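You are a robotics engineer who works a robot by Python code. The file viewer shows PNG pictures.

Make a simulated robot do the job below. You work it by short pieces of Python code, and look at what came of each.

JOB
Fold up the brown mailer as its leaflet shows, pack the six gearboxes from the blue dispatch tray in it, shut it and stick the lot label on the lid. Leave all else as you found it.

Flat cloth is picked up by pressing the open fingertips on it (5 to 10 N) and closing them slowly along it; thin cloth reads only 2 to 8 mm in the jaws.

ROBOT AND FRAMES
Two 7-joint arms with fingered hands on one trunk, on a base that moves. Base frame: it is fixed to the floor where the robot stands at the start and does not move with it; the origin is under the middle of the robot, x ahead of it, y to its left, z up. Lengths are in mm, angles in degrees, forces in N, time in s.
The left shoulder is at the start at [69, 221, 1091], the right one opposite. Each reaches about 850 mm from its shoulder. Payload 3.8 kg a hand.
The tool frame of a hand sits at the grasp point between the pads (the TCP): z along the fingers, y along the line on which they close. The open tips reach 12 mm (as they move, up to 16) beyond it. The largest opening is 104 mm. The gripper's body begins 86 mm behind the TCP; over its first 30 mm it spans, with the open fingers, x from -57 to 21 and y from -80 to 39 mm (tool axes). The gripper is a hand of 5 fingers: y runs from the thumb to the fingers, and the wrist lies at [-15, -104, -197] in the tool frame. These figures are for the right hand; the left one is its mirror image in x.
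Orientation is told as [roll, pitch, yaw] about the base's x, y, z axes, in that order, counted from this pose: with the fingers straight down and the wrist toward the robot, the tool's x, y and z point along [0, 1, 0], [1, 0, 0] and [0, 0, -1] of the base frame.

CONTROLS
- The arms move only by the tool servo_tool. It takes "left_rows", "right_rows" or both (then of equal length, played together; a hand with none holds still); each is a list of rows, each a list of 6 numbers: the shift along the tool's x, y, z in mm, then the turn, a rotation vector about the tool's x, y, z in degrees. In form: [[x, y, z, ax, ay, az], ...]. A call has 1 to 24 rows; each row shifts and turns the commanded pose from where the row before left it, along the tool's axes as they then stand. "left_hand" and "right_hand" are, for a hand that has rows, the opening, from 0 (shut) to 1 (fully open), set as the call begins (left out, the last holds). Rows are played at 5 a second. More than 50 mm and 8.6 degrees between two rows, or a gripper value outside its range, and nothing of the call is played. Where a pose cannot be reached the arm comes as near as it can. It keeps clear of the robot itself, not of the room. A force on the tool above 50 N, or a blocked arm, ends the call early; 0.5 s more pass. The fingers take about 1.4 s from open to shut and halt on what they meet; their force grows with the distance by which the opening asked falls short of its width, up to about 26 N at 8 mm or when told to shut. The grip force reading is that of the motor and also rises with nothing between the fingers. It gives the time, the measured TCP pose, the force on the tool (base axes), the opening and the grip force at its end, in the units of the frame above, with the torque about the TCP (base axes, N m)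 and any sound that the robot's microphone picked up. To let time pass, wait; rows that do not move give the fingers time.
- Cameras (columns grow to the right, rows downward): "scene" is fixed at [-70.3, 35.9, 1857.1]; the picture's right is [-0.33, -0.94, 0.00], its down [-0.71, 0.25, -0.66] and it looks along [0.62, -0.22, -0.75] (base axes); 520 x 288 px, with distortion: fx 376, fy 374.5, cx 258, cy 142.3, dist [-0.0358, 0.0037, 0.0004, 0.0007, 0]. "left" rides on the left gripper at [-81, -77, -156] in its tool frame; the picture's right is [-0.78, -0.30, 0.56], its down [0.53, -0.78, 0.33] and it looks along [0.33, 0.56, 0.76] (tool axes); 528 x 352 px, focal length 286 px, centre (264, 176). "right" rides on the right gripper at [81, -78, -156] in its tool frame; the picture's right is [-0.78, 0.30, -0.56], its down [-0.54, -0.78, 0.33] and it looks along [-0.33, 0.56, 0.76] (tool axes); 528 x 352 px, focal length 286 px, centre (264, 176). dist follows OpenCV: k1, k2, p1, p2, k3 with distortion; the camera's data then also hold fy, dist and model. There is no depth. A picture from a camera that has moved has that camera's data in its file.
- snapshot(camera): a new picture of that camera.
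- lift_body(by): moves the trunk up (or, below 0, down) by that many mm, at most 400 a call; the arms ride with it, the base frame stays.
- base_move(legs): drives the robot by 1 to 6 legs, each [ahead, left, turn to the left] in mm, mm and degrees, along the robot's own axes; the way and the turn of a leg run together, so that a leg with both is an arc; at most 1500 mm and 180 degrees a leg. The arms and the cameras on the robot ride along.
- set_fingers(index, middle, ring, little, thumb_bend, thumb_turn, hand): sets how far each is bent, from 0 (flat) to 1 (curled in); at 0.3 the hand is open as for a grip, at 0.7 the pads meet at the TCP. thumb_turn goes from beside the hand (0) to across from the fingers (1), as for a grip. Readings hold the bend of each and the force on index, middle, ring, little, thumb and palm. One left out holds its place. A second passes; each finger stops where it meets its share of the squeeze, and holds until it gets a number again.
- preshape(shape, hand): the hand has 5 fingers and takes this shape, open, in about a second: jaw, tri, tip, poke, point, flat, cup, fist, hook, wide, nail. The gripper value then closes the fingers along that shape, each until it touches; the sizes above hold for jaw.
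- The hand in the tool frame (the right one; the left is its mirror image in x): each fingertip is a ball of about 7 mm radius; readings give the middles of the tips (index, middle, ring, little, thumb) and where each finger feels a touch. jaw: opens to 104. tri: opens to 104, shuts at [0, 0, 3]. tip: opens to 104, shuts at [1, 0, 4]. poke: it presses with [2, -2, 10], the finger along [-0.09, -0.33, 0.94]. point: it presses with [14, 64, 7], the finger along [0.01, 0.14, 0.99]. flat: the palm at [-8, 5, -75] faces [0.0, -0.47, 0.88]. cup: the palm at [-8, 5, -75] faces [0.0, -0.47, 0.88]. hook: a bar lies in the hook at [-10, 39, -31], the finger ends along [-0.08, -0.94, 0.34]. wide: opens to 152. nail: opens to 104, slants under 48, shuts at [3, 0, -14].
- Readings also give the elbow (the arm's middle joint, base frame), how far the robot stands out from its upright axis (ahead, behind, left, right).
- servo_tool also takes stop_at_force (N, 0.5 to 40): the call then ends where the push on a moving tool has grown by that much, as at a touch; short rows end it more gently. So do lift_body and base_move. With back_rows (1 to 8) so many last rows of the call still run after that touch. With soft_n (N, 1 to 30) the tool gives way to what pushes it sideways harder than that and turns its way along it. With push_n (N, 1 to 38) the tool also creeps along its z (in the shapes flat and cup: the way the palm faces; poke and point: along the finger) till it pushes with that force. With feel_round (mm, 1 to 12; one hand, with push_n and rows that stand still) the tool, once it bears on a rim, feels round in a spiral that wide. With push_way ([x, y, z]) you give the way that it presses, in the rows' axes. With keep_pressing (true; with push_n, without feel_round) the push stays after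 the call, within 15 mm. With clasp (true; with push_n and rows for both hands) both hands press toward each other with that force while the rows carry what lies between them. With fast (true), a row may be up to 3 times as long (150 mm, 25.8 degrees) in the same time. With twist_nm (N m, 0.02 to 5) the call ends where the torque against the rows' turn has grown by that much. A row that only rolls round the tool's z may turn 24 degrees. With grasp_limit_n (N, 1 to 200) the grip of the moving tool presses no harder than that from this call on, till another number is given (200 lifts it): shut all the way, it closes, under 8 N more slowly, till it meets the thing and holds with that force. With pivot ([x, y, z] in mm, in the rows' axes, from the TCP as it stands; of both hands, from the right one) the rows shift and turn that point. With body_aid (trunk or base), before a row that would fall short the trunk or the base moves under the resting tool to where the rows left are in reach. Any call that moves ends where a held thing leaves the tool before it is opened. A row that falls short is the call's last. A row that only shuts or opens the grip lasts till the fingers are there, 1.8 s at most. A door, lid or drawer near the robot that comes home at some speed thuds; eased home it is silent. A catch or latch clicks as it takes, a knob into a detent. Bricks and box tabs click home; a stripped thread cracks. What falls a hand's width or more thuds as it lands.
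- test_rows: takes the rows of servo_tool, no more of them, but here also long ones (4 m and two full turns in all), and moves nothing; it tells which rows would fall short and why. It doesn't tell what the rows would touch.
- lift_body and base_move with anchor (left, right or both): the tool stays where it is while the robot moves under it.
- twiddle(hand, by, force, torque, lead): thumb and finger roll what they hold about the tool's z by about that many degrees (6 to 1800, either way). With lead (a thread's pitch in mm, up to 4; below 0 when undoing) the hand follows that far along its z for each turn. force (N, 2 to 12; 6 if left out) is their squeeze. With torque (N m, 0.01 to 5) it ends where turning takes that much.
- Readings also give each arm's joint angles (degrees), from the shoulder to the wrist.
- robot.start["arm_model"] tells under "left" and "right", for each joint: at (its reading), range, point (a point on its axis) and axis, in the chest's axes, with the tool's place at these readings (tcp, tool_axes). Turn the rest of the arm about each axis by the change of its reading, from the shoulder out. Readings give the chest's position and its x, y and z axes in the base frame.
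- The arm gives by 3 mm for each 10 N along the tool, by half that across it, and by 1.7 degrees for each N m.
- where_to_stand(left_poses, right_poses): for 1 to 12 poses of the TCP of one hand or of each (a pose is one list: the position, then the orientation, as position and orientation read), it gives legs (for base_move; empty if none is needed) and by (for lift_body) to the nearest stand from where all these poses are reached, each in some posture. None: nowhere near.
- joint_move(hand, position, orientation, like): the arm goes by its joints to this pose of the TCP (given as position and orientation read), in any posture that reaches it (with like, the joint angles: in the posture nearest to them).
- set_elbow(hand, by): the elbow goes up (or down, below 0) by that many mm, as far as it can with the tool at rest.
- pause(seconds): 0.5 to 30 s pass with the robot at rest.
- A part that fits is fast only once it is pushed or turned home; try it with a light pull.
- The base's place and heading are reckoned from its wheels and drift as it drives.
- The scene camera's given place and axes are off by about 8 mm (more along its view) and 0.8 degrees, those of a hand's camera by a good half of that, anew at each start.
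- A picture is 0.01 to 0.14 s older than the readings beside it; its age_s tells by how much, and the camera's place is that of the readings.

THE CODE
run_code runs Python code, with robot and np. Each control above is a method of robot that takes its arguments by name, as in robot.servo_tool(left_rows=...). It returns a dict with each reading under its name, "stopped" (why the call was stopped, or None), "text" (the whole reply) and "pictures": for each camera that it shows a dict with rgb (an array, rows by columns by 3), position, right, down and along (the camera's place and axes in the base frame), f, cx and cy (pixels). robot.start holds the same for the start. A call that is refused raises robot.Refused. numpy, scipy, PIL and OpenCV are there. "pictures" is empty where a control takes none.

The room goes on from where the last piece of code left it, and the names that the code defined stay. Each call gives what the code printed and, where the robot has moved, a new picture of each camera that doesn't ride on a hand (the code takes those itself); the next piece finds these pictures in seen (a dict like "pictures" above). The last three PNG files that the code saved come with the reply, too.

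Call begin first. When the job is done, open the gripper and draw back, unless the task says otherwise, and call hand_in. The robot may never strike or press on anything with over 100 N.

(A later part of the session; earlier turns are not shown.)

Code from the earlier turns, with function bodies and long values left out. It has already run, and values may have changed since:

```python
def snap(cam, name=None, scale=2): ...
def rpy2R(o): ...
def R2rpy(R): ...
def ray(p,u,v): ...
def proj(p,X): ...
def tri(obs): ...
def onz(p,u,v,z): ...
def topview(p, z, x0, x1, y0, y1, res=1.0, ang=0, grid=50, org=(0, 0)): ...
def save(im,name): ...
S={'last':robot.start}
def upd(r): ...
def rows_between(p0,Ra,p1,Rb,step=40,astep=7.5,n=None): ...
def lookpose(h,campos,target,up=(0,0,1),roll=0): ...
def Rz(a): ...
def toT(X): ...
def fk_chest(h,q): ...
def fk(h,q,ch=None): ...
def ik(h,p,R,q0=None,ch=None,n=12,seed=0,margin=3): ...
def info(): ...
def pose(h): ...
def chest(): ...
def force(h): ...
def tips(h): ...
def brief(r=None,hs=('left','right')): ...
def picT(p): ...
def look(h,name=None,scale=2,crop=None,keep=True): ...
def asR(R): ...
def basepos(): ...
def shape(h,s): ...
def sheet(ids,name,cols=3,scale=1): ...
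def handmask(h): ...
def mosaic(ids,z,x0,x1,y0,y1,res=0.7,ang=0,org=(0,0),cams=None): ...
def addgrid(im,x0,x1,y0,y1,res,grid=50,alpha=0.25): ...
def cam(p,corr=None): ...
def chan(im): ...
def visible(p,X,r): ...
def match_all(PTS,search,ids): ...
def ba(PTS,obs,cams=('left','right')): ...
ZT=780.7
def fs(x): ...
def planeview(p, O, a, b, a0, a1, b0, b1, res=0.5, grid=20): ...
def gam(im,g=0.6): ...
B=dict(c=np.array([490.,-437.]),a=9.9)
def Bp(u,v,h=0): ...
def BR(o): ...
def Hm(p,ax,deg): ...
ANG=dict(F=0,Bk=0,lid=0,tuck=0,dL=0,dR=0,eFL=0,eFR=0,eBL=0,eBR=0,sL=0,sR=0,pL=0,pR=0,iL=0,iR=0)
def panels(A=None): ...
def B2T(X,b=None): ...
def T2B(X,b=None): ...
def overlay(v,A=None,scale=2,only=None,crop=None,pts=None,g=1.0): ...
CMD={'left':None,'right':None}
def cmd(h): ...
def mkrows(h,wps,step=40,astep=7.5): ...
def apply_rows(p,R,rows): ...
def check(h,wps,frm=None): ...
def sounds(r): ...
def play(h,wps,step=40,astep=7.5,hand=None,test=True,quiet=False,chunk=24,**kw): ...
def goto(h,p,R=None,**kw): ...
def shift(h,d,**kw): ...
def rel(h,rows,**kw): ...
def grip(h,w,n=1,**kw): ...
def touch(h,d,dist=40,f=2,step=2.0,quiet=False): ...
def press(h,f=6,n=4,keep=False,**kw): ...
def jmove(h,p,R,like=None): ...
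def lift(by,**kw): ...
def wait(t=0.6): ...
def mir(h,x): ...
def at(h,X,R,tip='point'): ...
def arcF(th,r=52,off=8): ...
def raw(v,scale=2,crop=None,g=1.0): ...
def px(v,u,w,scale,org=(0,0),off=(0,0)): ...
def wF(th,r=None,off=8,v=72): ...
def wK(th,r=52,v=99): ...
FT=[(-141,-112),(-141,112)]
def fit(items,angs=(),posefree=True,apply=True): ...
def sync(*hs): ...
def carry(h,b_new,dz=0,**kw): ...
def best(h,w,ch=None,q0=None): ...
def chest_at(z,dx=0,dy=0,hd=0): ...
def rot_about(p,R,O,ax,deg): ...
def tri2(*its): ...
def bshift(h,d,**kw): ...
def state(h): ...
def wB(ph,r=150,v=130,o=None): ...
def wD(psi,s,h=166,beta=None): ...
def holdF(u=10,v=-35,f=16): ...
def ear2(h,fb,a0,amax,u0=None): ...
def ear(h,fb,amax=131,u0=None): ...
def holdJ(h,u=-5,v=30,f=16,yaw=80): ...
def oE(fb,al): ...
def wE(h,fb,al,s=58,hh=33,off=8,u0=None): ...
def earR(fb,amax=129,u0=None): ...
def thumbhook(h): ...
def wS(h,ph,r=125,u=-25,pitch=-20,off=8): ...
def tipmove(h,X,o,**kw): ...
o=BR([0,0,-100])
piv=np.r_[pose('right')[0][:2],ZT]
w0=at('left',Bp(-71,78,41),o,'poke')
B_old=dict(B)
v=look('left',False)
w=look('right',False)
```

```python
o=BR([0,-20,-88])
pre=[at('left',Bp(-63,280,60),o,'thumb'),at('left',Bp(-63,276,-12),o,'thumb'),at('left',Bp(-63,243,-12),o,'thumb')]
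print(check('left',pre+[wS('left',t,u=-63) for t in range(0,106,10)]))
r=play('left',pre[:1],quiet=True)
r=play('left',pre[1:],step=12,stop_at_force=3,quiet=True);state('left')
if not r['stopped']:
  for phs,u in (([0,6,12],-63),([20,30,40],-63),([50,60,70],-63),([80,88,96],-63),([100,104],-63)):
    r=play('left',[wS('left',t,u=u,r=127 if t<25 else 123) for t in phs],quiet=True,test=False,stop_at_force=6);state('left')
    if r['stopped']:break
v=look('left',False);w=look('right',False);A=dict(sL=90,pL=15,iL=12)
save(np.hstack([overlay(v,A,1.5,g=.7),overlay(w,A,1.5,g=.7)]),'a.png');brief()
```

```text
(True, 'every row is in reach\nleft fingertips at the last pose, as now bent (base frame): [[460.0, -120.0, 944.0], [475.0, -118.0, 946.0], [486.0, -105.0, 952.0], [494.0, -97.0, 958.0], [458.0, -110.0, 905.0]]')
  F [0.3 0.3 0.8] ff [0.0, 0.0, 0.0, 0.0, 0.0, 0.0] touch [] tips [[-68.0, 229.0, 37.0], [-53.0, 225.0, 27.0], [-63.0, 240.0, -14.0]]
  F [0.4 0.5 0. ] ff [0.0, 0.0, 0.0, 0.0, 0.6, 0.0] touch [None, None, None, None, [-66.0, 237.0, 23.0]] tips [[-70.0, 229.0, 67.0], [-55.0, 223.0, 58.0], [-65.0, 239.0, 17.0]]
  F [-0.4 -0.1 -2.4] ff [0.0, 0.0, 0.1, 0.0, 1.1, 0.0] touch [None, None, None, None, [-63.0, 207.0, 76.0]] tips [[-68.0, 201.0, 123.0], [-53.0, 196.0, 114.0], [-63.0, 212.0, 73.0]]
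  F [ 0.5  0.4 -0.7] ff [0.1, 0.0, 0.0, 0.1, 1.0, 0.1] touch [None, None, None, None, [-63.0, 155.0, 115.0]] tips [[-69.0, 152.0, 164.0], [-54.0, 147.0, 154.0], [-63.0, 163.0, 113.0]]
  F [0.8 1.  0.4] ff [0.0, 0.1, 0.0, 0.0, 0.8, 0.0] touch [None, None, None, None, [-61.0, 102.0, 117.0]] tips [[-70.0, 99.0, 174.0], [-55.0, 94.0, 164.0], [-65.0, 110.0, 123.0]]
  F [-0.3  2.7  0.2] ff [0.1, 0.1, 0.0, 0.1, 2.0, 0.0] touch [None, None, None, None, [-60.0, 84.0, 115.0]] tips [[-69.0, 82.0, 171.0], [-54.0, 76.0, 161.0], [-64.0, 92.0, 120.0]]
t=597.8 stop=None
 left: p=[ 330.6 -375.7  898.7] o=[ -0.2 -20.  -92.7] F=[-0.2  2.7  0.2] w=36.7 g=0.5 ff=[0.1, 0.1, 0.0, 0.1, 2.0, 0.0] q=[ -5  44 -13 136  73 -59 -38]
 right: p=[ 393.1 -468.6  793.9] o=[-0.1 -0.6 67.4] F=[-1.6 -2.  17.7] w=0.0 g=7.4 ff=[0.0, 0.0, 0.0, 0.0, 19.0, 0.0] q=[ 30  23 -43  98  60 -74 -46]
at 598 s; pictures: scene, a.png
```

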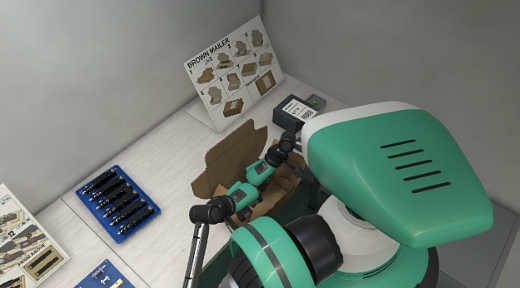

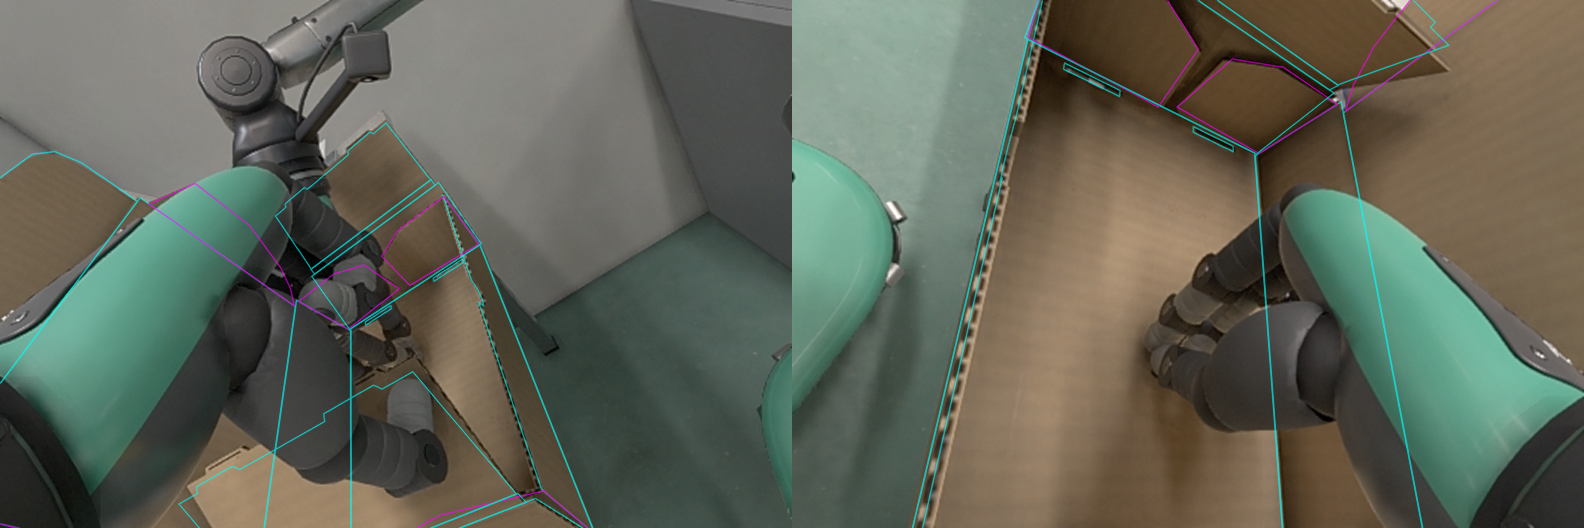

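```python
wait(2)
r=play('left',[wS('left',t,u=-63,r=124) for t in (95,85,75,65,55,45)]+[at('left',Bp(-50,240,110),o,'thumb'),(Bp(-15,280,125),BR([0,-12,-90]))],quiet=True,test=False)
shape('left','jaw')
JW={}
for wv in (0.75,0.5,0.3,0.12,1.0):
    r=grip('left',wv,4,grasp_limit_n=200);JW[wv]=np.array(r['left_fingertips']);print(wv,r['left_width'],r['left_fingertips'])
ANG.update(sL=58,pL=0,iL=3)
v=look('left',False);w=look('right',False)
save(np.hstack([overlay(v,None,1.5,g=.7),overlay(w,None,1.5,g=.7)]),'a.png')
```

```text
0.75 79.3 [[-5.6, 45.1, 3.4], [11.6, 46.5, 4.1], [28.0, 46.5, 0.1], [43.0, 46.6, -14.0], [0.5, -46.4, 3.0]]
0.5 51.0 [[-5.7, 33.2, 3.7], [11.0, 33.6, 4.6], [28.3, 33.5, 0.6], [42.1, 35.2, -11.6], [-0.2, -33.0, 3.2]]
0.3 32.6 [[-5.3, 22.6, 2.9], [11.8, 23.1, 4.1], [27.6, 23.6, 0.3], [42.0, 26.0, -11.4], [0.2, -23.8, 2.4]]
0.12 12.2 [[-5.6, 12.8, 4.3], [11.2, 12.8, 2.0], [28.0, 13.6, 0.0], [42.8, 15.9, -11.9], [0.5, -13.1, 3.3]]
1.0 94.8 [[-6.6, 59.9, 3.5], [10.3, 59.3, 4.1], [28.4, 59.0, 1.2], [42.7, 57.3, -19.3], [-0.5, -58.6, 0.4]]
at 617 s; pictures: scene, a.png
```

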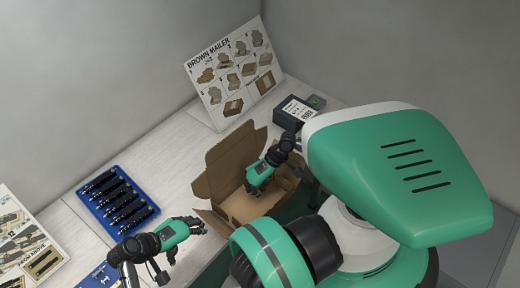

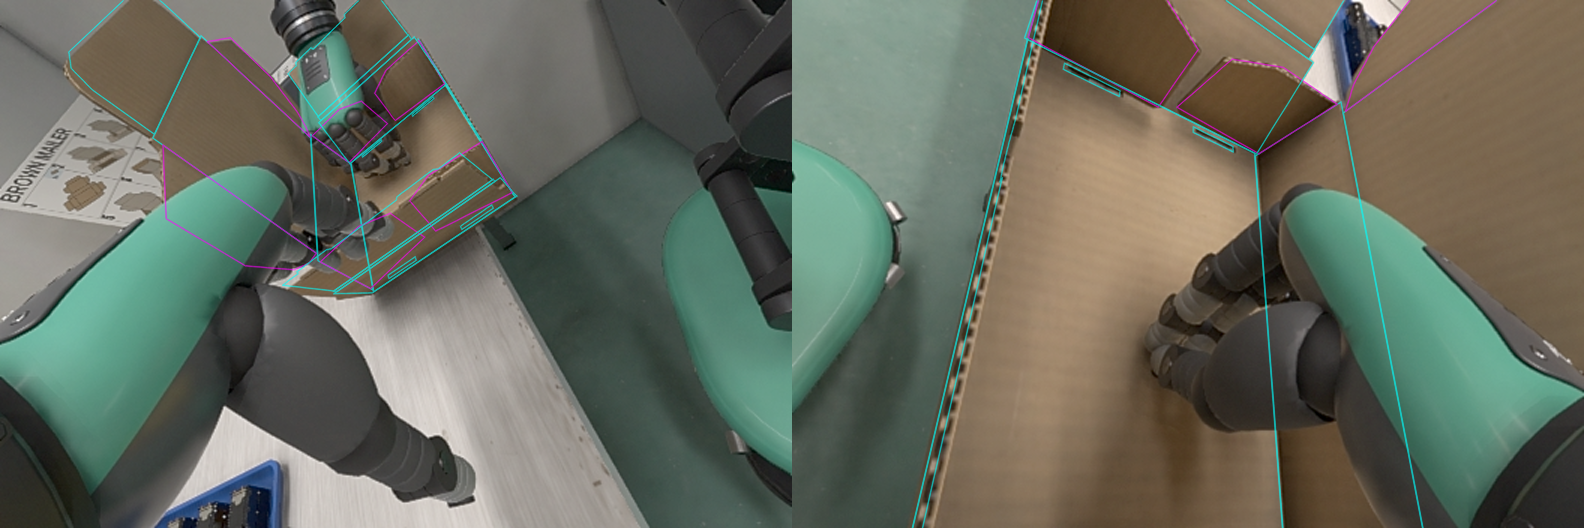

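```python
def jawF(h,F,g,p,u=-15):
    sg=1 if h=='left' else -1
    return at(h,Bp(u,sg*F[0],F[1]),BR([0,p,-90*sg]),[0,7+52*g,3.7])
def jawFT(h,F,T,u=-15):
    d=np.array(T,float)-np.array(F,float);g=(np.linalg.norm(d)/2-7)/52;p=np.degrees(np.arctan2(d[1],d[0]))
    return jawF(h,F,g,p,u),float(np.clip(g,0,1))
def Farc(psi,r=54):
    t=np.radians(psi);k=np.clip(psi/80,0,1);C=np.array([115-5*k,71-4*k])
    return C+r*np.array([-np.sin(t),np.cos(t)])+8*np.array([np.cos(t),np.sin(t)])
def Fwall(ph,r=122):
    t=np.radians(ph);return np.array([115+r*np.cos(t)+8*np.sin(t),r*np.sin(t)-8*np.cos(t)])
def roll1(h):
    r=play(h,[jawF(h,(215,103),1,-12)],quiet=True,hand=1.0)
    r=play(h,[jawF(h,Fwall(t),1,-12) for t in (60,70,80,90)]+[jawF(h,Farc(t,52),1,-12) for t in (20,35,50)],quiet=True,stop_at_force=7);state(h)
    if r['stopped']:return r
    for psi,g,p in ((62,.85,-14),(74,.7,-16),(85,.58,-18)):
        r=play(h,[jawF(h,Farc(psi,53),g,p)],hand=g,quiet=True,test=False,stop_at_force=7);state(h)
        if r['stopped']:return r
    w_,g=jawFT(h,Farc(95),(124,50));r=play(h,[w_],hand=g,quiet=True,test=False,stop_at_force=7);state(h)
    return r
r=roll1('left')
v=look('left',False);w=look('right',False);A=dict(sL=90,pL=65,iL=30)
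save(overlay(v,A,2,g=.6),'a.png');save(overlay(w,A,2,g=.6),'b.png');brief()
```

```text
F [0.8 2.1 0.6] ff [0.0, 2.3, 0.0, 0.0, 0.0, 0.0] touch [None, [-7.0, 68.0, 101.0], None, None, None] tips [[-21.0, 77.0, 108.0], [-4.0, 72.0, 106.0], [-16.0, 189.0, 85.0]]
  F [0.7 1.2 1.4] ff [0.3, 1.9, 0.0, 0.0, 0.1, 0.0] touch [None, [-5.0, 63.0, 92.0], None, None, None] tips [[-21.0, 64.0, 98.0], [-4.0, 66.0, 99.0], [-14.0, 154.0, 76.0]]
  F [0.2 1.  0.9] ff [0.0, 1.6, 0.0, 0.0, 0.0, 0.1] touch [None, [-7.0, 56.0, 81.0], None, None, None] tips [[-22.0, 57.0, 90.0], [-5.0, 59.0, 89.0], [-16.0, 142.0, 65.0]]
t=631.4 stop=stopped in row 1 (left hand): the force on the tool changed by as much as was asked; the commanded pose now lies on the row's line, as far along as the tool got
 left: p=[ 380.9 -342.9  852.6] o=[ -0.2 -18.1 -92.8] F=[-0.3  0.2  0.9] w=62.0 g=0.0 ff=[0.0, 1.4, 0.0, 0.1, 0.0, 0.0] q=[ -3  50 -14 124  84 -54 -50]
  F [-0.3  0.1  0.9] ff [0.0, 1.4, 0.0, 0.1, 0.0, 0.0] touch [None, [-5.0, 54.0, 72.0], None, None, None] tips [[-21.0, 55.0, 80.0], [-3.0, 56.0, 80.0], [-14.0, 128.0, 56.0]]
t=631.4 stop=stopped in row 1 (left hand): the force on the tool changed by as much as was asked; the commanded pose now lies on the row's line, as far along as the tool got
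 left: p=[ 380.9 -342.9  852.6] o=[ -0.2 -18.1 -92.8] F=[-0.3  0.2  0.9] w=62.0 g=0.0 ff=[0.0, 1.4, 0.0, 0.1, 0.0, 0.0] q=[ -3  50 -14 124  84 -54 -50]
 right: p=[ 393.2 -468.5  793.9] o=[-0.1 -0.6 67.4] F=[-1.5 -1.5 18.5] w=0.0 g=7.7 ff=[0.0, 0.1, 0.0, 0.0, 19.5, 0.0] q=[ 30  23 -43  98  60 -73 -46]
at 631 s; pictures: scene, a.png, b.png
```

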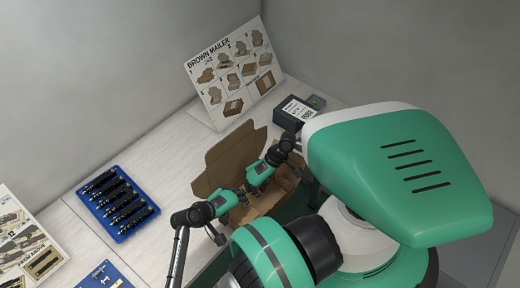

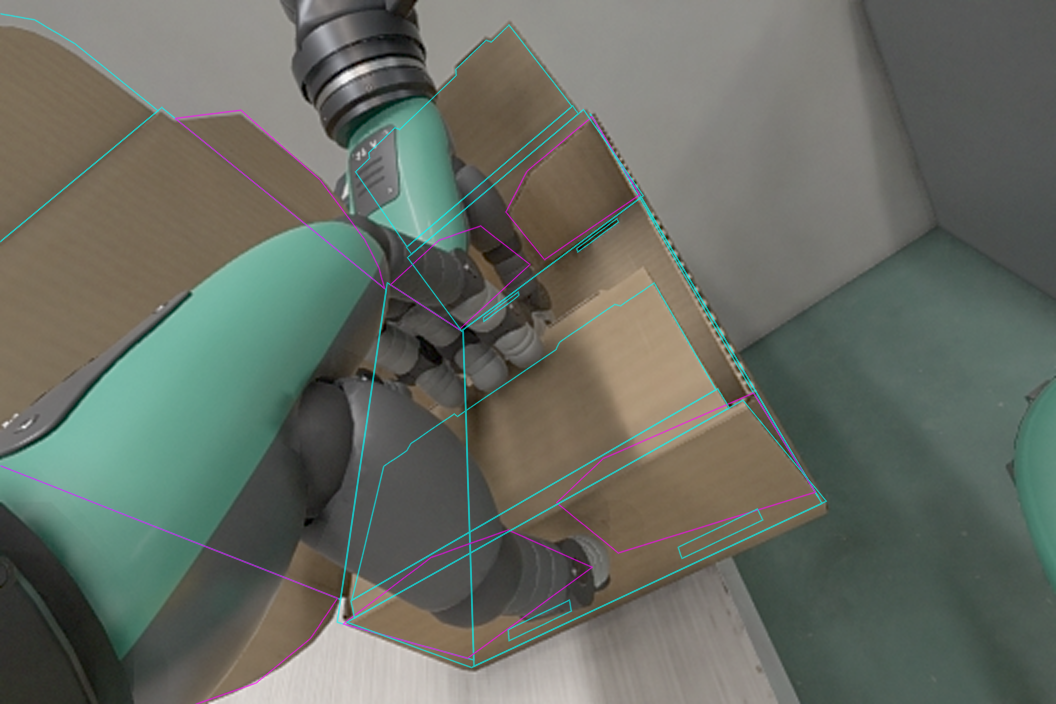

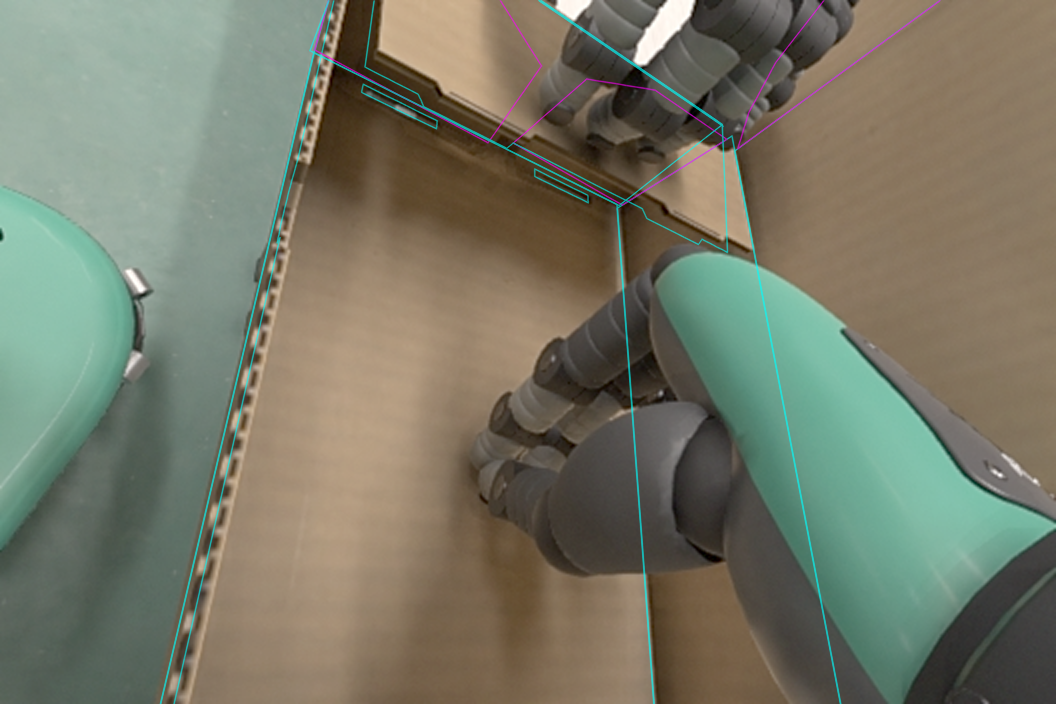

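```python
sync('left')
def roll2(h,steps,f=12):
    for psi,rr,T in steps:
        w_,g=jawFT(h,Farc(psi,rr),T);r=play(h,[w_],hand=g,quiet=True,test=False,stop_at_force=f);print(psi,round(g,2),end='');state(h)
        if r['stopped']:return r
    return r
r=roll2('left',[(96,52,(125,50)),(108,51,(123.5,47)),(120,50,(123,44)),(132,48,(122.5,40)),(144,46,(122,36))])
v=look('left',False);w=look('right',False);A=dict(sL=90,pL=90,iL=54)
save(overlay(v,A,2,g=.6),'a.png');save(overlay(w,A,2,g=.6),'b.png');brief()
```

```text
96 0.54  F [-0.3  0.9  1.2] ff [0.1, 1.8, 0.0, 0.0, 0.1, 0.0] touch [None, [-5.0, 55.0, 63.0], None, None, None] tips [[-21.0, 57.0, 70.0], [-5.0, 57.0, 70.0], [-16.0, 126.0, 51.0]]
108 0.5  F [-0.4  0.6  1.5] ff [0.1, 1.8, 0.2, 0.0, 0.0, 0.1] touch [None, [-4.0, 61.0, 51.0], None, None, None] tips [[-22.0, 60.0, 59.0], [-5.0, 61.0, 60.0], [-16.0, 126.0, 49.0]]
120 0.45  F [-0.4  0.   1.3] ff [0.8, 1.3, 0.0, 0.0, 2.3, 0.0] touch [[-23.0, 69.0, 43.0], [-3.0, 64.0, 41.0], None, None, [-18.0, 115.0, 46.0]] tips [[-23.0, 67.0, 49.0], [-6.0, 64.0, 49.0], [-18.0, 123.0, 46.0]]
132 0.38  F [-0.5  0.7  3.4] ff [1.2, 1.2, 0.4, 0.0, 2.7, 0.0] touch [[-23.0, 76.0, 37.0], [-1.0, 72.0, 34.0], [13.0, 78.0, 37.0], None, [-16.0, 116.0, 41.0]] tips [[-23.0, 73.0, 41.0], [-5.0, 71.0, 41.0], [-17.0, 122.0, 41.0]]
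144 0.3  F [0.2 0.9 4.5] ff [2.1, 0.9, 0.2, 0.1, 3.4, 0.1] touch [[-23.0, 83.0, 33.0], [-4.0, 81.0, 30.0], None, None, [-17.0, 115.0, 39.0]] tips [[-22.0, 78.0, 36.0], [-5.0, 76.0, 36.0], [-16.0, 122.0, 38.0]]
t=636.3 stop=None
 left: p=[ 379.1 -334.8  821. ] o=[ -0.1   2.  -92.6] F=[0.2 0.9 4.5] w=31.6 g=8.5 ff=[2.1, 0.9, 0.2, 0.1, 3.4, 0.1] q=[ 11  48 -28 123  63 -68 -32]
 right: p=[ 393.2 -468.5  793.9] o=[-0.1 -0.7 67.4] F=[-1.6 -2.2 17.3] w=0.0 g=7.8 ff=[0.0, 0.0, 0.1, 0.1, 19.3, 0.1] q=[ 30  23 -43  98  60 -73 -46]
at 637 s; pictures: scene, a.png, b.png
```

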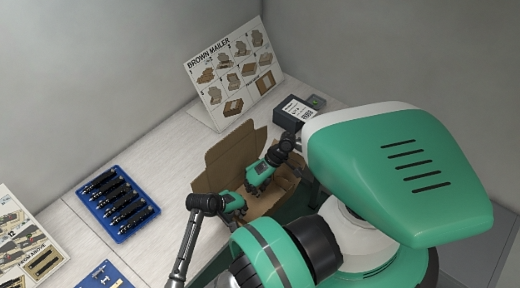

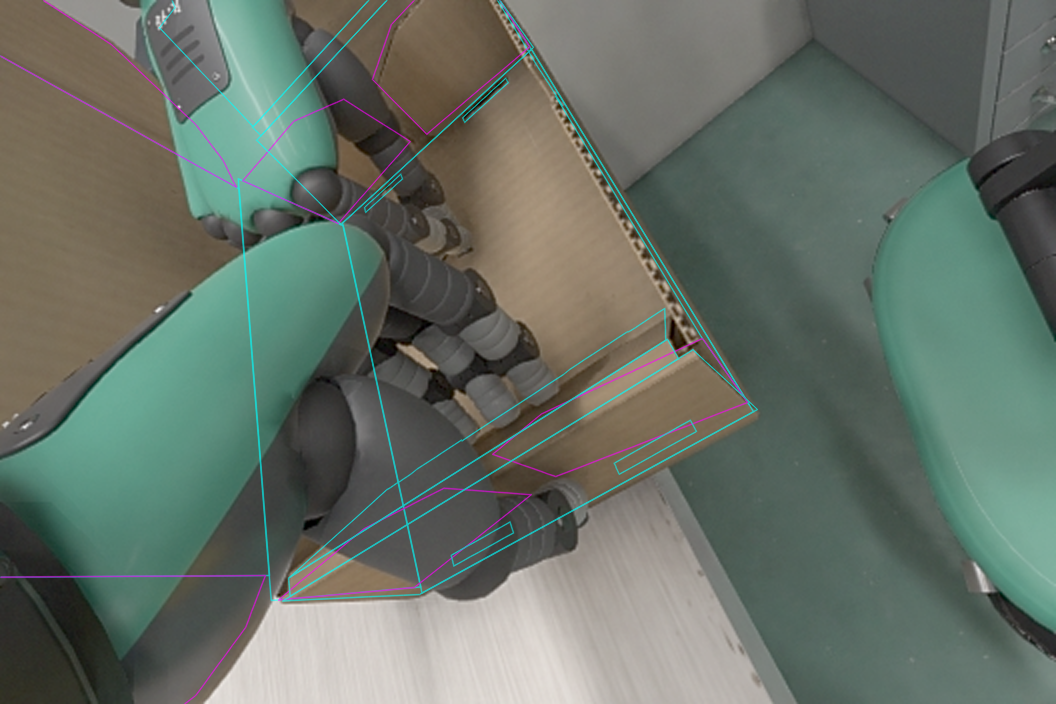

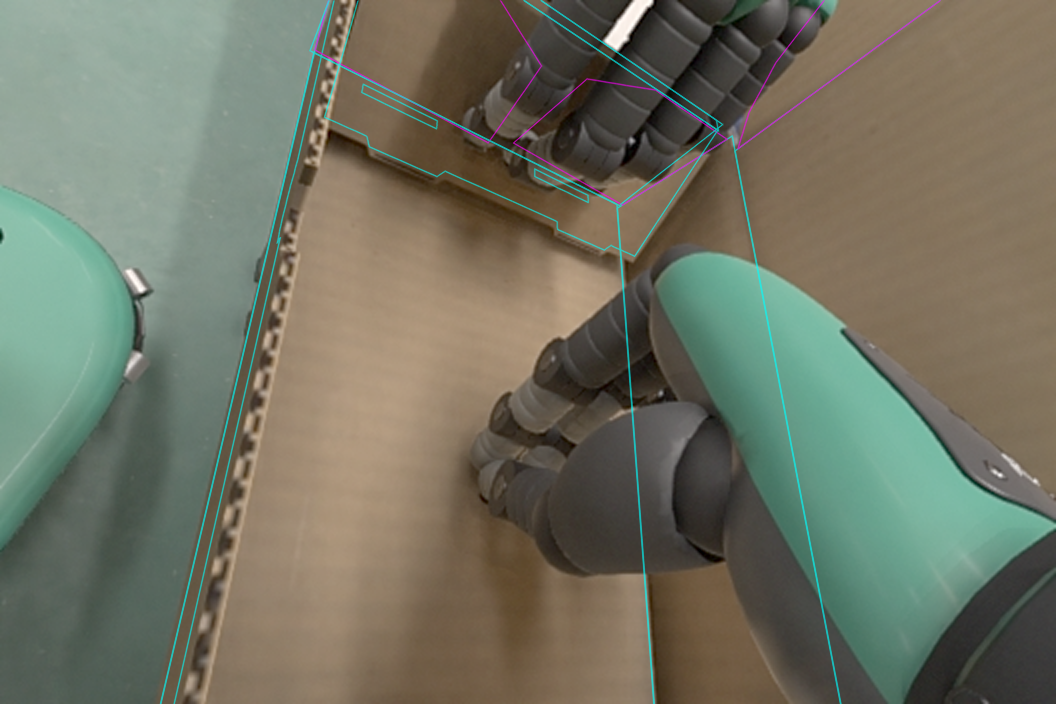

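```python
r=roll2('left',[(155,44,(122,32)),(166,42,(122,28)),(177,41,(122,26))])
w=look('right',False);save(overlay(w,dict(sL=90,pL=90,iL=88),2,g=.6),'a.png')
if not r['stopped']:
    r=grip('left',0.0,4);state('left');print(r['left_width'],r['left_gripper_force'],sounds(r))
w=look('right',False);save(raw(w,4,crop=(130,0,400,160),g=.55),'b.png');brief()
```

```text
155 0.23  F [0.5 3.5 5.4] ff [4.4, 2.4, 0.0, 0.1, 11.1, 0.1] touch [[-23.0, 94.0, 30.0], [-5.0, 93.0, 30.0], None, None, [-17.0, 116.0, 35.0]] tips [[-23.0, 89.0, 33.0], [-6.0, 88.0, 32.0], [-16.0, 121.0, 36.0]]
166 0.15  F [ 0.2  1.  11.5] ff [9.9, 6.1, 0.9, 0.0, 18.2, 0.0] touch [[-21.0, 94.0, 31.0], [-5.0, 94.0, 30.0], [11.0, 95.0, 34.0], None, [-16.0, 116.0, 35.0]] tips [[-22.0, 89.0, 33.0], [-5.0, 90.0, 33.0], [-17.0, 121.0, 34.0]]
177 0.08  F [ 0.5 -4.2 13.4] ff [14.9, 8.7, 2.7, 0.0, 21.9, 0.1] touch [[-22.0, 96.0, 32.0], [-6.0, 96.0, 31.0], [12.0, 98.0, 36.0], None, [-17.0, 117.0, 36.0]] tips [[-22.0, 93.0, 34.0], [-6.0, 92.0, 33.0], [-16.0, 121.0, 36.0]]
  F [ 2.1 -5.4 12. ] ff [14.9, 8.8, 2.7, 0.0, 21.7, 0.1] touch [[-22.0, 97.0, 32.0], [-5.0, 96.0, 31.0], [10.0, 97.0, 36.0], None, [-18.0, 118.0, 36.0]] tips [[-22.0, 93.0, 34.0], [-5.0, 92.0, 33.0], [-16.0, 121.0, 36.0]]
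20.2 26.1 []
t=639.9 stop=None
 left: p=[ 379.9 -324.9  817.4] o=[  0.   -1.5 -93.1] F=[ 1.8 -5.5 12. ] w=20.2 g=26.1 ff=[14.9, 8.8, 2.7, 0.0, 21.7, 0.1] q=[  7  51 -25 123  68 -63 -37]
 right: p=[ 393.  -468.5  793.9] o=[-0.3 -0.8 67.4] F=[-0.   0.1 17.1] w=0.0 g=7.8 ff=[0.0, 0.1, 0.1, 0.0, 18.3, 0.0] q=[ 30  23 -43  98  60 -73 -46]
at 640 s; pictures: scene, a.png, b.png
```

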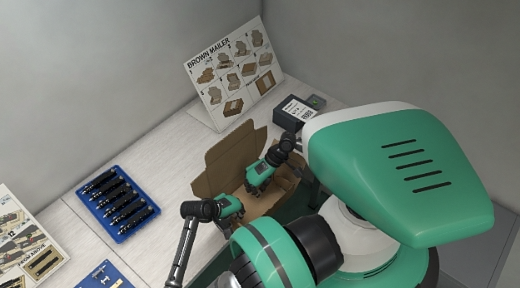

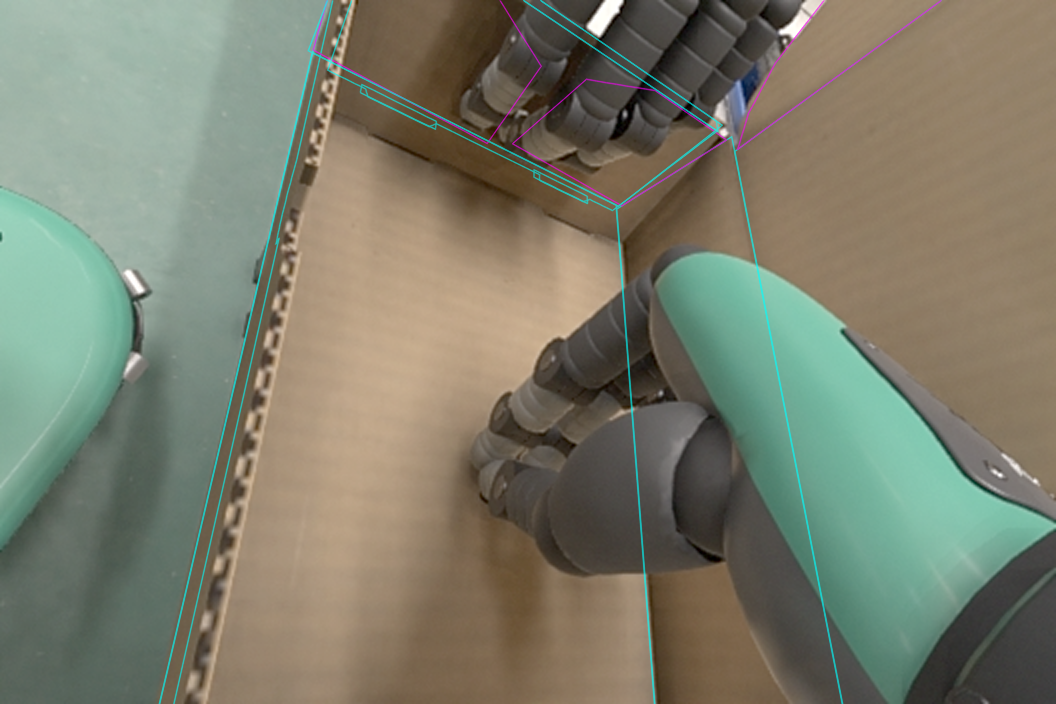

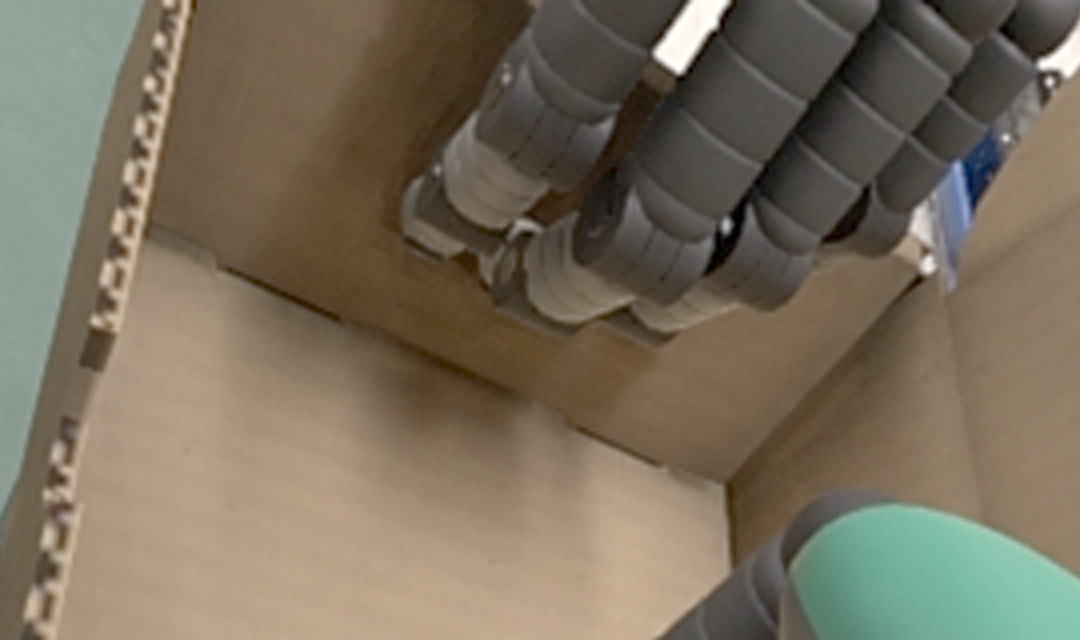

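```python
for i in range(4):
    r=bshift('left',[0,0.8,2.2],quiet=True,test=False);state('left');print(r['left_width'],force('right'))
w=look('right',False);save(raw(w,4,crop=(130,0,400,160),g=.55),'b.png')
```

```text
F [ 0.4 -7.8  8.8] ff [14.7, 9.1, 2.9, 0.1, 19.5, 0.0] touch [[-23.0, 97.0, 33.0], [-5.0, 96.0, 31.0], [11.0, 99.0, 36.0], None, [-17.0, 118.0, 36.0]] tips [[-22.0, 94.0, 34.0], [-5.0, 92.0, 33.0], [-16.0, 122.0, 36.0]]
20.2 [-0.2  1.3 17.4]
  F [ 1.1 -9.   3.2] ff [14.0, 8.4, 3.0, 0.1, 17.9, 0.0] touch [[-22.0, 97.0, 30.0], [-5.0, 96.0, 31.0], [11.0, 98.0, 35.0], None, [-18.0, 117.0, 34.0]] tips [[-22.0, 93.0, 32.0], [-5.0, 92.0, 32.0], [-16.0, 121.0, 35.0]]
20.1 [-1.4  0.4 18.1]
  F [ 0.7 -6.  -0.3] ff [12.0, 6.8, 2.3, 0.0, 15.8, 0.0] touch [[-23.0, 99.0, 33.0], [-4.0, 99.0, 34.0], [10.0, 100.0, 37.0], None, [-17.0, 118.0, 35.0]] tips [[-22.0, 96.0, 33.0], [-5.0, 95.0, 34.0], [-16.0, 123.0, 35.0]]
19.3 [-1.7  0.6 17.1]
  F [ 2.6 -4.3  0.6] ff [11.4, 5.9, 1.1, 0.4, 14.9, 0.0] touch [[-22.0, 110.0, 33.0], [-6.0, 110.0, 35.0], [10.0, 110.0, 38.0], [26.0, 110.0, 48.0], [-18.0, 119.0, 35.0]] tips [[-22.0, 105.0, 35.0], [-6.0, 103.0, 35.0], [-18.0, 124.0, 35.0]]
13.4 [-2.7  0.6 17.6]
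at 643 s; pictures: scene, b.png
```

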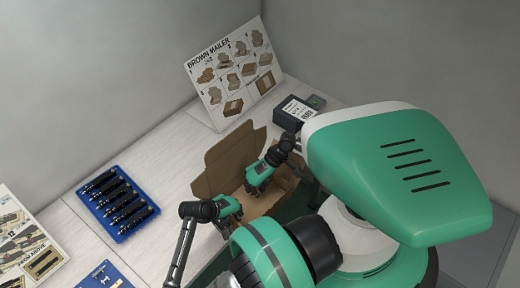

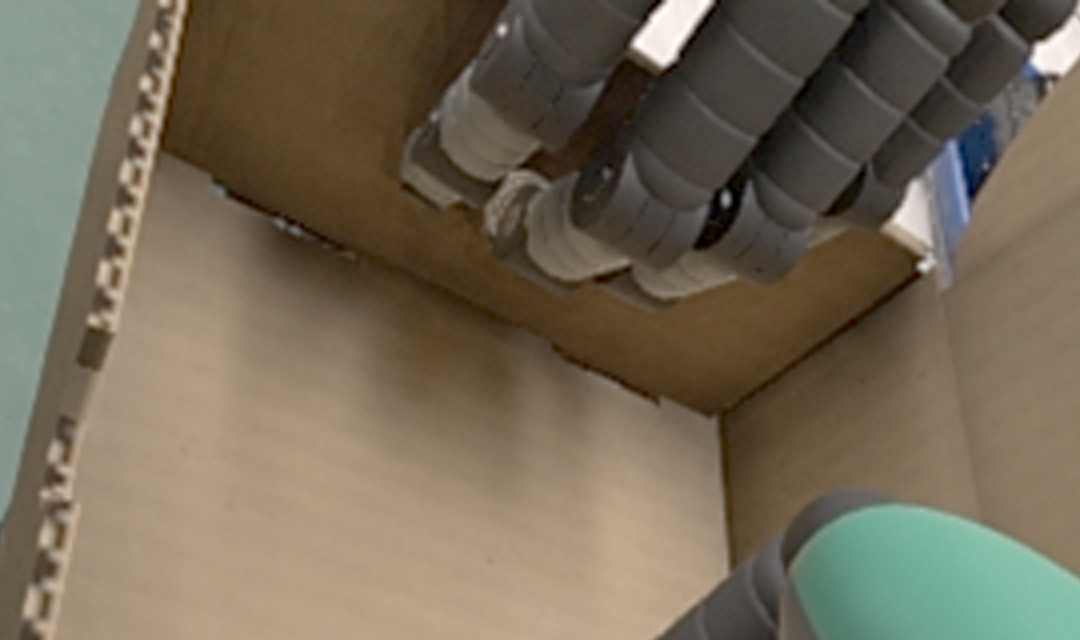

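```python
print(r['text'][-400:]);print([k for k in r.keys()])
r=wait(1.5);print(sounds(r));state('left');print(r['left_width'],r['left_gripper_force'])
r=bshift('left',[0,-2.5,-2.5],quiet=True,test=False);state('left');print(r['left_width'])
r=bshift('left',[0,-1,-2],quiet=True,test=False);state('left');print(r['left_width'])
w=look('right',False);save(raw(w,4,crop=(130,0,400,160),g=.55),'b.png')
```

```text
23.0, -42.9, 98.0, 60.4, -73.3, -45.7]
right_elbow: [411.6, -551.0, 954.5]
left joints allow a turn about the tool's z of: [180.0, -130.0]
trunk travel left (down, up): [-270.0, 186.0]
robot x, y, heading: [180.4, -274.0, 11.8]
stands out: [474.0, 367.0, 522.0, 393.0]
chest position: [175.1, -276.8, 1199.0]
chest axes: [[0.9756, 0.1997, -0.091], [-0.2005, 0.9797, 0.0001], [0.0892, 0.0182, 0.9958]]
['stopped', 'text', 'time_s', 'left_position', 'left_orientation', 'left_force', 'left_torque', 'left_width', 'left_gripper_force', 'left_shape', 'left_bend', 'left_finger forces', 'left_fingertips', 'left_touch', 'left_joint angles', 'left_elbow', 'right_position', 'right_orientation', 'right_force', 'right_still pressing with', 'right_torque', 'right_width', 'right_gripper_force', 'right_shape', 'right_bend', 'right_finger forces', 'right_fingertips', 'right_touch', 'right_joint angles', 'right_elbow', "left joints allow a turn about the tool's z of", 'trunk travel left (down, up)', 'robot x, y, heading', 'stands out', 'chest position', 'chest axes', 'pictures']
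[]
  F [ 2.1 -5.1  0.2] ff [12.7, 6.9, 1.8, 1.8, 18.0, 0.0] touch [[-25.0, 108.0, 35.0], [-7.0, 108.0, 35.0], [11.0, 108.0, 39.0], [25.0, 108.0, 50.0], [-19.0, 117.0, 35.0]] tips [[-25.0, 104.0, 34.0], [-6.0, 103.0, 35.0], [-19.0, 123.0, 36.0]]
9.6 26.1
  F [2.8 0.9 3.9] ff [12.5, 6.4, 1.5, 1.2, 22.1, 0.0] touch [[-25.0, 107.0, 33.0], [-5.0, 108.0, 32.0], [11.0, 107.0, 37.0], [26.0, 107.0, 48.0], [-18.0, 116.0, 34.0]] tips [[-24.0, 102.0, 32.0], [-7.0, 102.0, 33.0], [-19.0, 121.0, 34.0]]
9.5
  F [2.1 1.3 7.2] ff [12.0, 5.8, 1.6, 0.9, 22.4, 0.1] touch [[-25.0, 106.0, 32.0], [-6.0, 107.0, 33.0], [11.0, 106.0, 36.0], [26.0, 106.0, 48.0], [-17.0, 116.0, 34.0]] tips [[-24.0, 103.0, 32.0], [-6.0, 102.0, 34.0], [-18.0, 120.0, 33.0]]
9.6
at 645 s; pictures: scene, b.png
```

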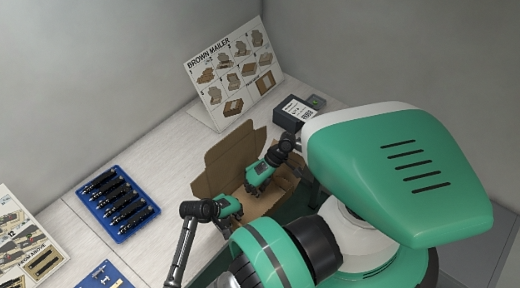

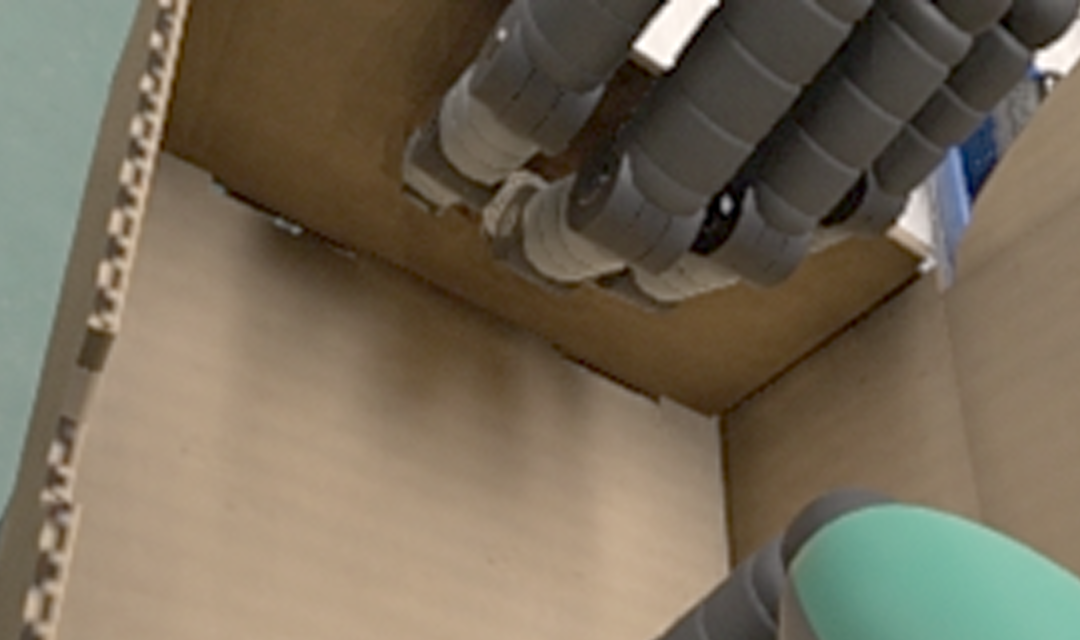

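```python
KNOWN=set(r.keys())|{'left_still pressing with',"right joints allow a turn about the tool's z of"}
def upd(r):
    S['last']=r
    ex={k:r[k] for k in r if k not in KNOWN}
    if ex:print('EXTRA',ex)
    for l in r['text'].split('\n'):
        if l.split(':')[0] not in KNOWN and l.strip() and not l.startswith('stopped in row'):print('TXT',l)
    return r
r=bshift('left',[0,0,3],quiet=True,test=False)
for g in (0.1,0.2,0.35):
    r=grip('left',g,3);state('left')
r=bshift('left',[0,0,70],quiet=True,step=20)
r=play('left',[(Bp(-10,175,125),BR([0,10,-88]))],quiet=True)
v=look('left',False);w=look('right',False);ANG.update(sL=90,pL=90,iL=90,eFL=90,eBL=90,F=89,Bk=88)
save(overlay(v,None,2,g=.6),'a.png');save(raw(w,4,crop=(130,0,400,160),g=.55),'b.png')
```

```text
EXTRA {'left_mean force': [-0.92, 1.92, 1.65], 'right_mean force': [-0.99, 0.19, 17.53], 'heard': 'click, click'}
TXT left_mean force: [-0.92, 1.92, 1.65]
TXT right_mean force: [-0.99, 0.19, 17.53]
TXT heard: click, click
SOUND ['heard: click, click']
  F [-0.4  2.2  1. ] ff [0.4, 0.0, 1.7, 0.0, 3.9, 0.0] touch [[-23.0, 108.0, 34.0], None, [11.0, 108.0, 38.0], None, [-17.0, 118.0, 35.0]] tips [[-23.0, 101.0, 35.0], [-5.0, 99.0, 33.0], [-17.0, 123.0, 35.0]]
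EXTRA {'left_mean force': [-0.35, 0.5, 0.59], 'right_mean force': [-1.12, 0.24, 17.4]}
TXT left_mean force: [-0.35, 0.5, 0.59]
TXT right_mean force: [-1.12, 0.24, 17.4]
  F [-0.4  0.8 -0.4] ff [0.1, 0.0, 0.0, 0.0, 0.1, 0.0] touch [] tips [[-22.0, 94.0, 33.0], [-5.0, 94.0, 34.0], [-17.0, 130.0, 35.0]]
EXTRA {'left_mean force': [0.15, -0.12, -0.15], 'right_mean force': [-1.18, 0.33, 17.3]}
TXT left_mean force: [0.15, -0.12, -0.15]
TXT right_mean force: [-1.18, 0.33, 17.3]
  F [ 0.3 -0.1  0.1] ff [0.0, 0.0, 0.0, 0.1, 0.0, 0.0] touch [] tips [[-22.0, 86.0, 33.0], [-5.0, 86.0, 34.0], [-15.0, 137.0, 35.0]]
at 652 s; pictures: scene, a.png, b.png
```

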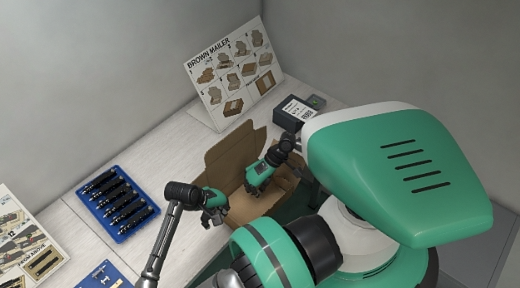

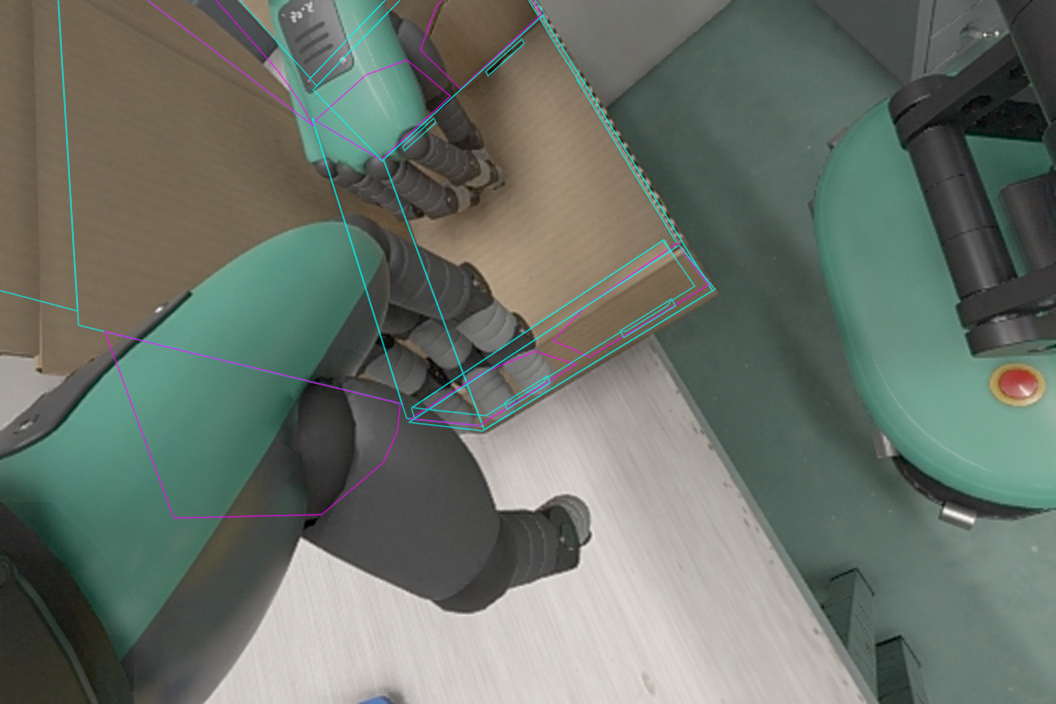

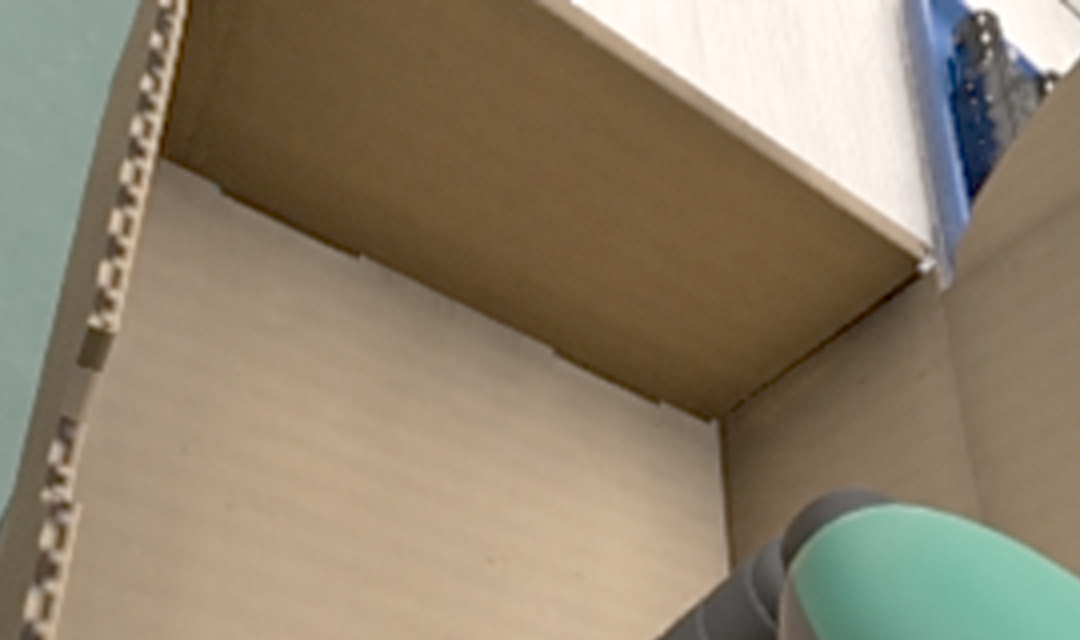

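```python
KNOWN|={'left_mean force','right_mean force'}
def sounds(r): return []
ANG.update(lid=-2)
CMD['right']=None
r=shift('right',[0,0,140],quiet=True);sync('right')
r=play('right',[(Bp(-15,-150,175),BR([0,0,85])),(Bp(-15,-275,160),BR([0,-10,90]))],quiet=True,hand=1.0,grasp_limit_n=200)
grip('left',0.0,3,grasp_limit_n=8)
r=holdJ('left',u=5,v=35,f=20,yaw=88)
v=look('left',False);w=look('right',False)
save(overlay(v,None,2,g=.6),'a.png');save(overlay(w,None,2,g=.6),'b.png')
```

```text
EXTRA {'stopped in row 10 (left hand)': "the force on the tool changed by as much as was asked; the commanded pose now lies on the row's line, as far along as the tool got"}
t=667.1 stop=None
 left: p=[ 395.9 -401.8  794.1] o=[ -0.1   0.1 -90.9] F=[-1.9  3.4 20. ] w=0.0 g=8.8 ff=[13.6, 0.0, 0.0, 0.1, 19.3, 0.0] q=[ 21  38 -40 112  57 -65 -29]
at 669 s; pictures: scene, a.png, b.png
```

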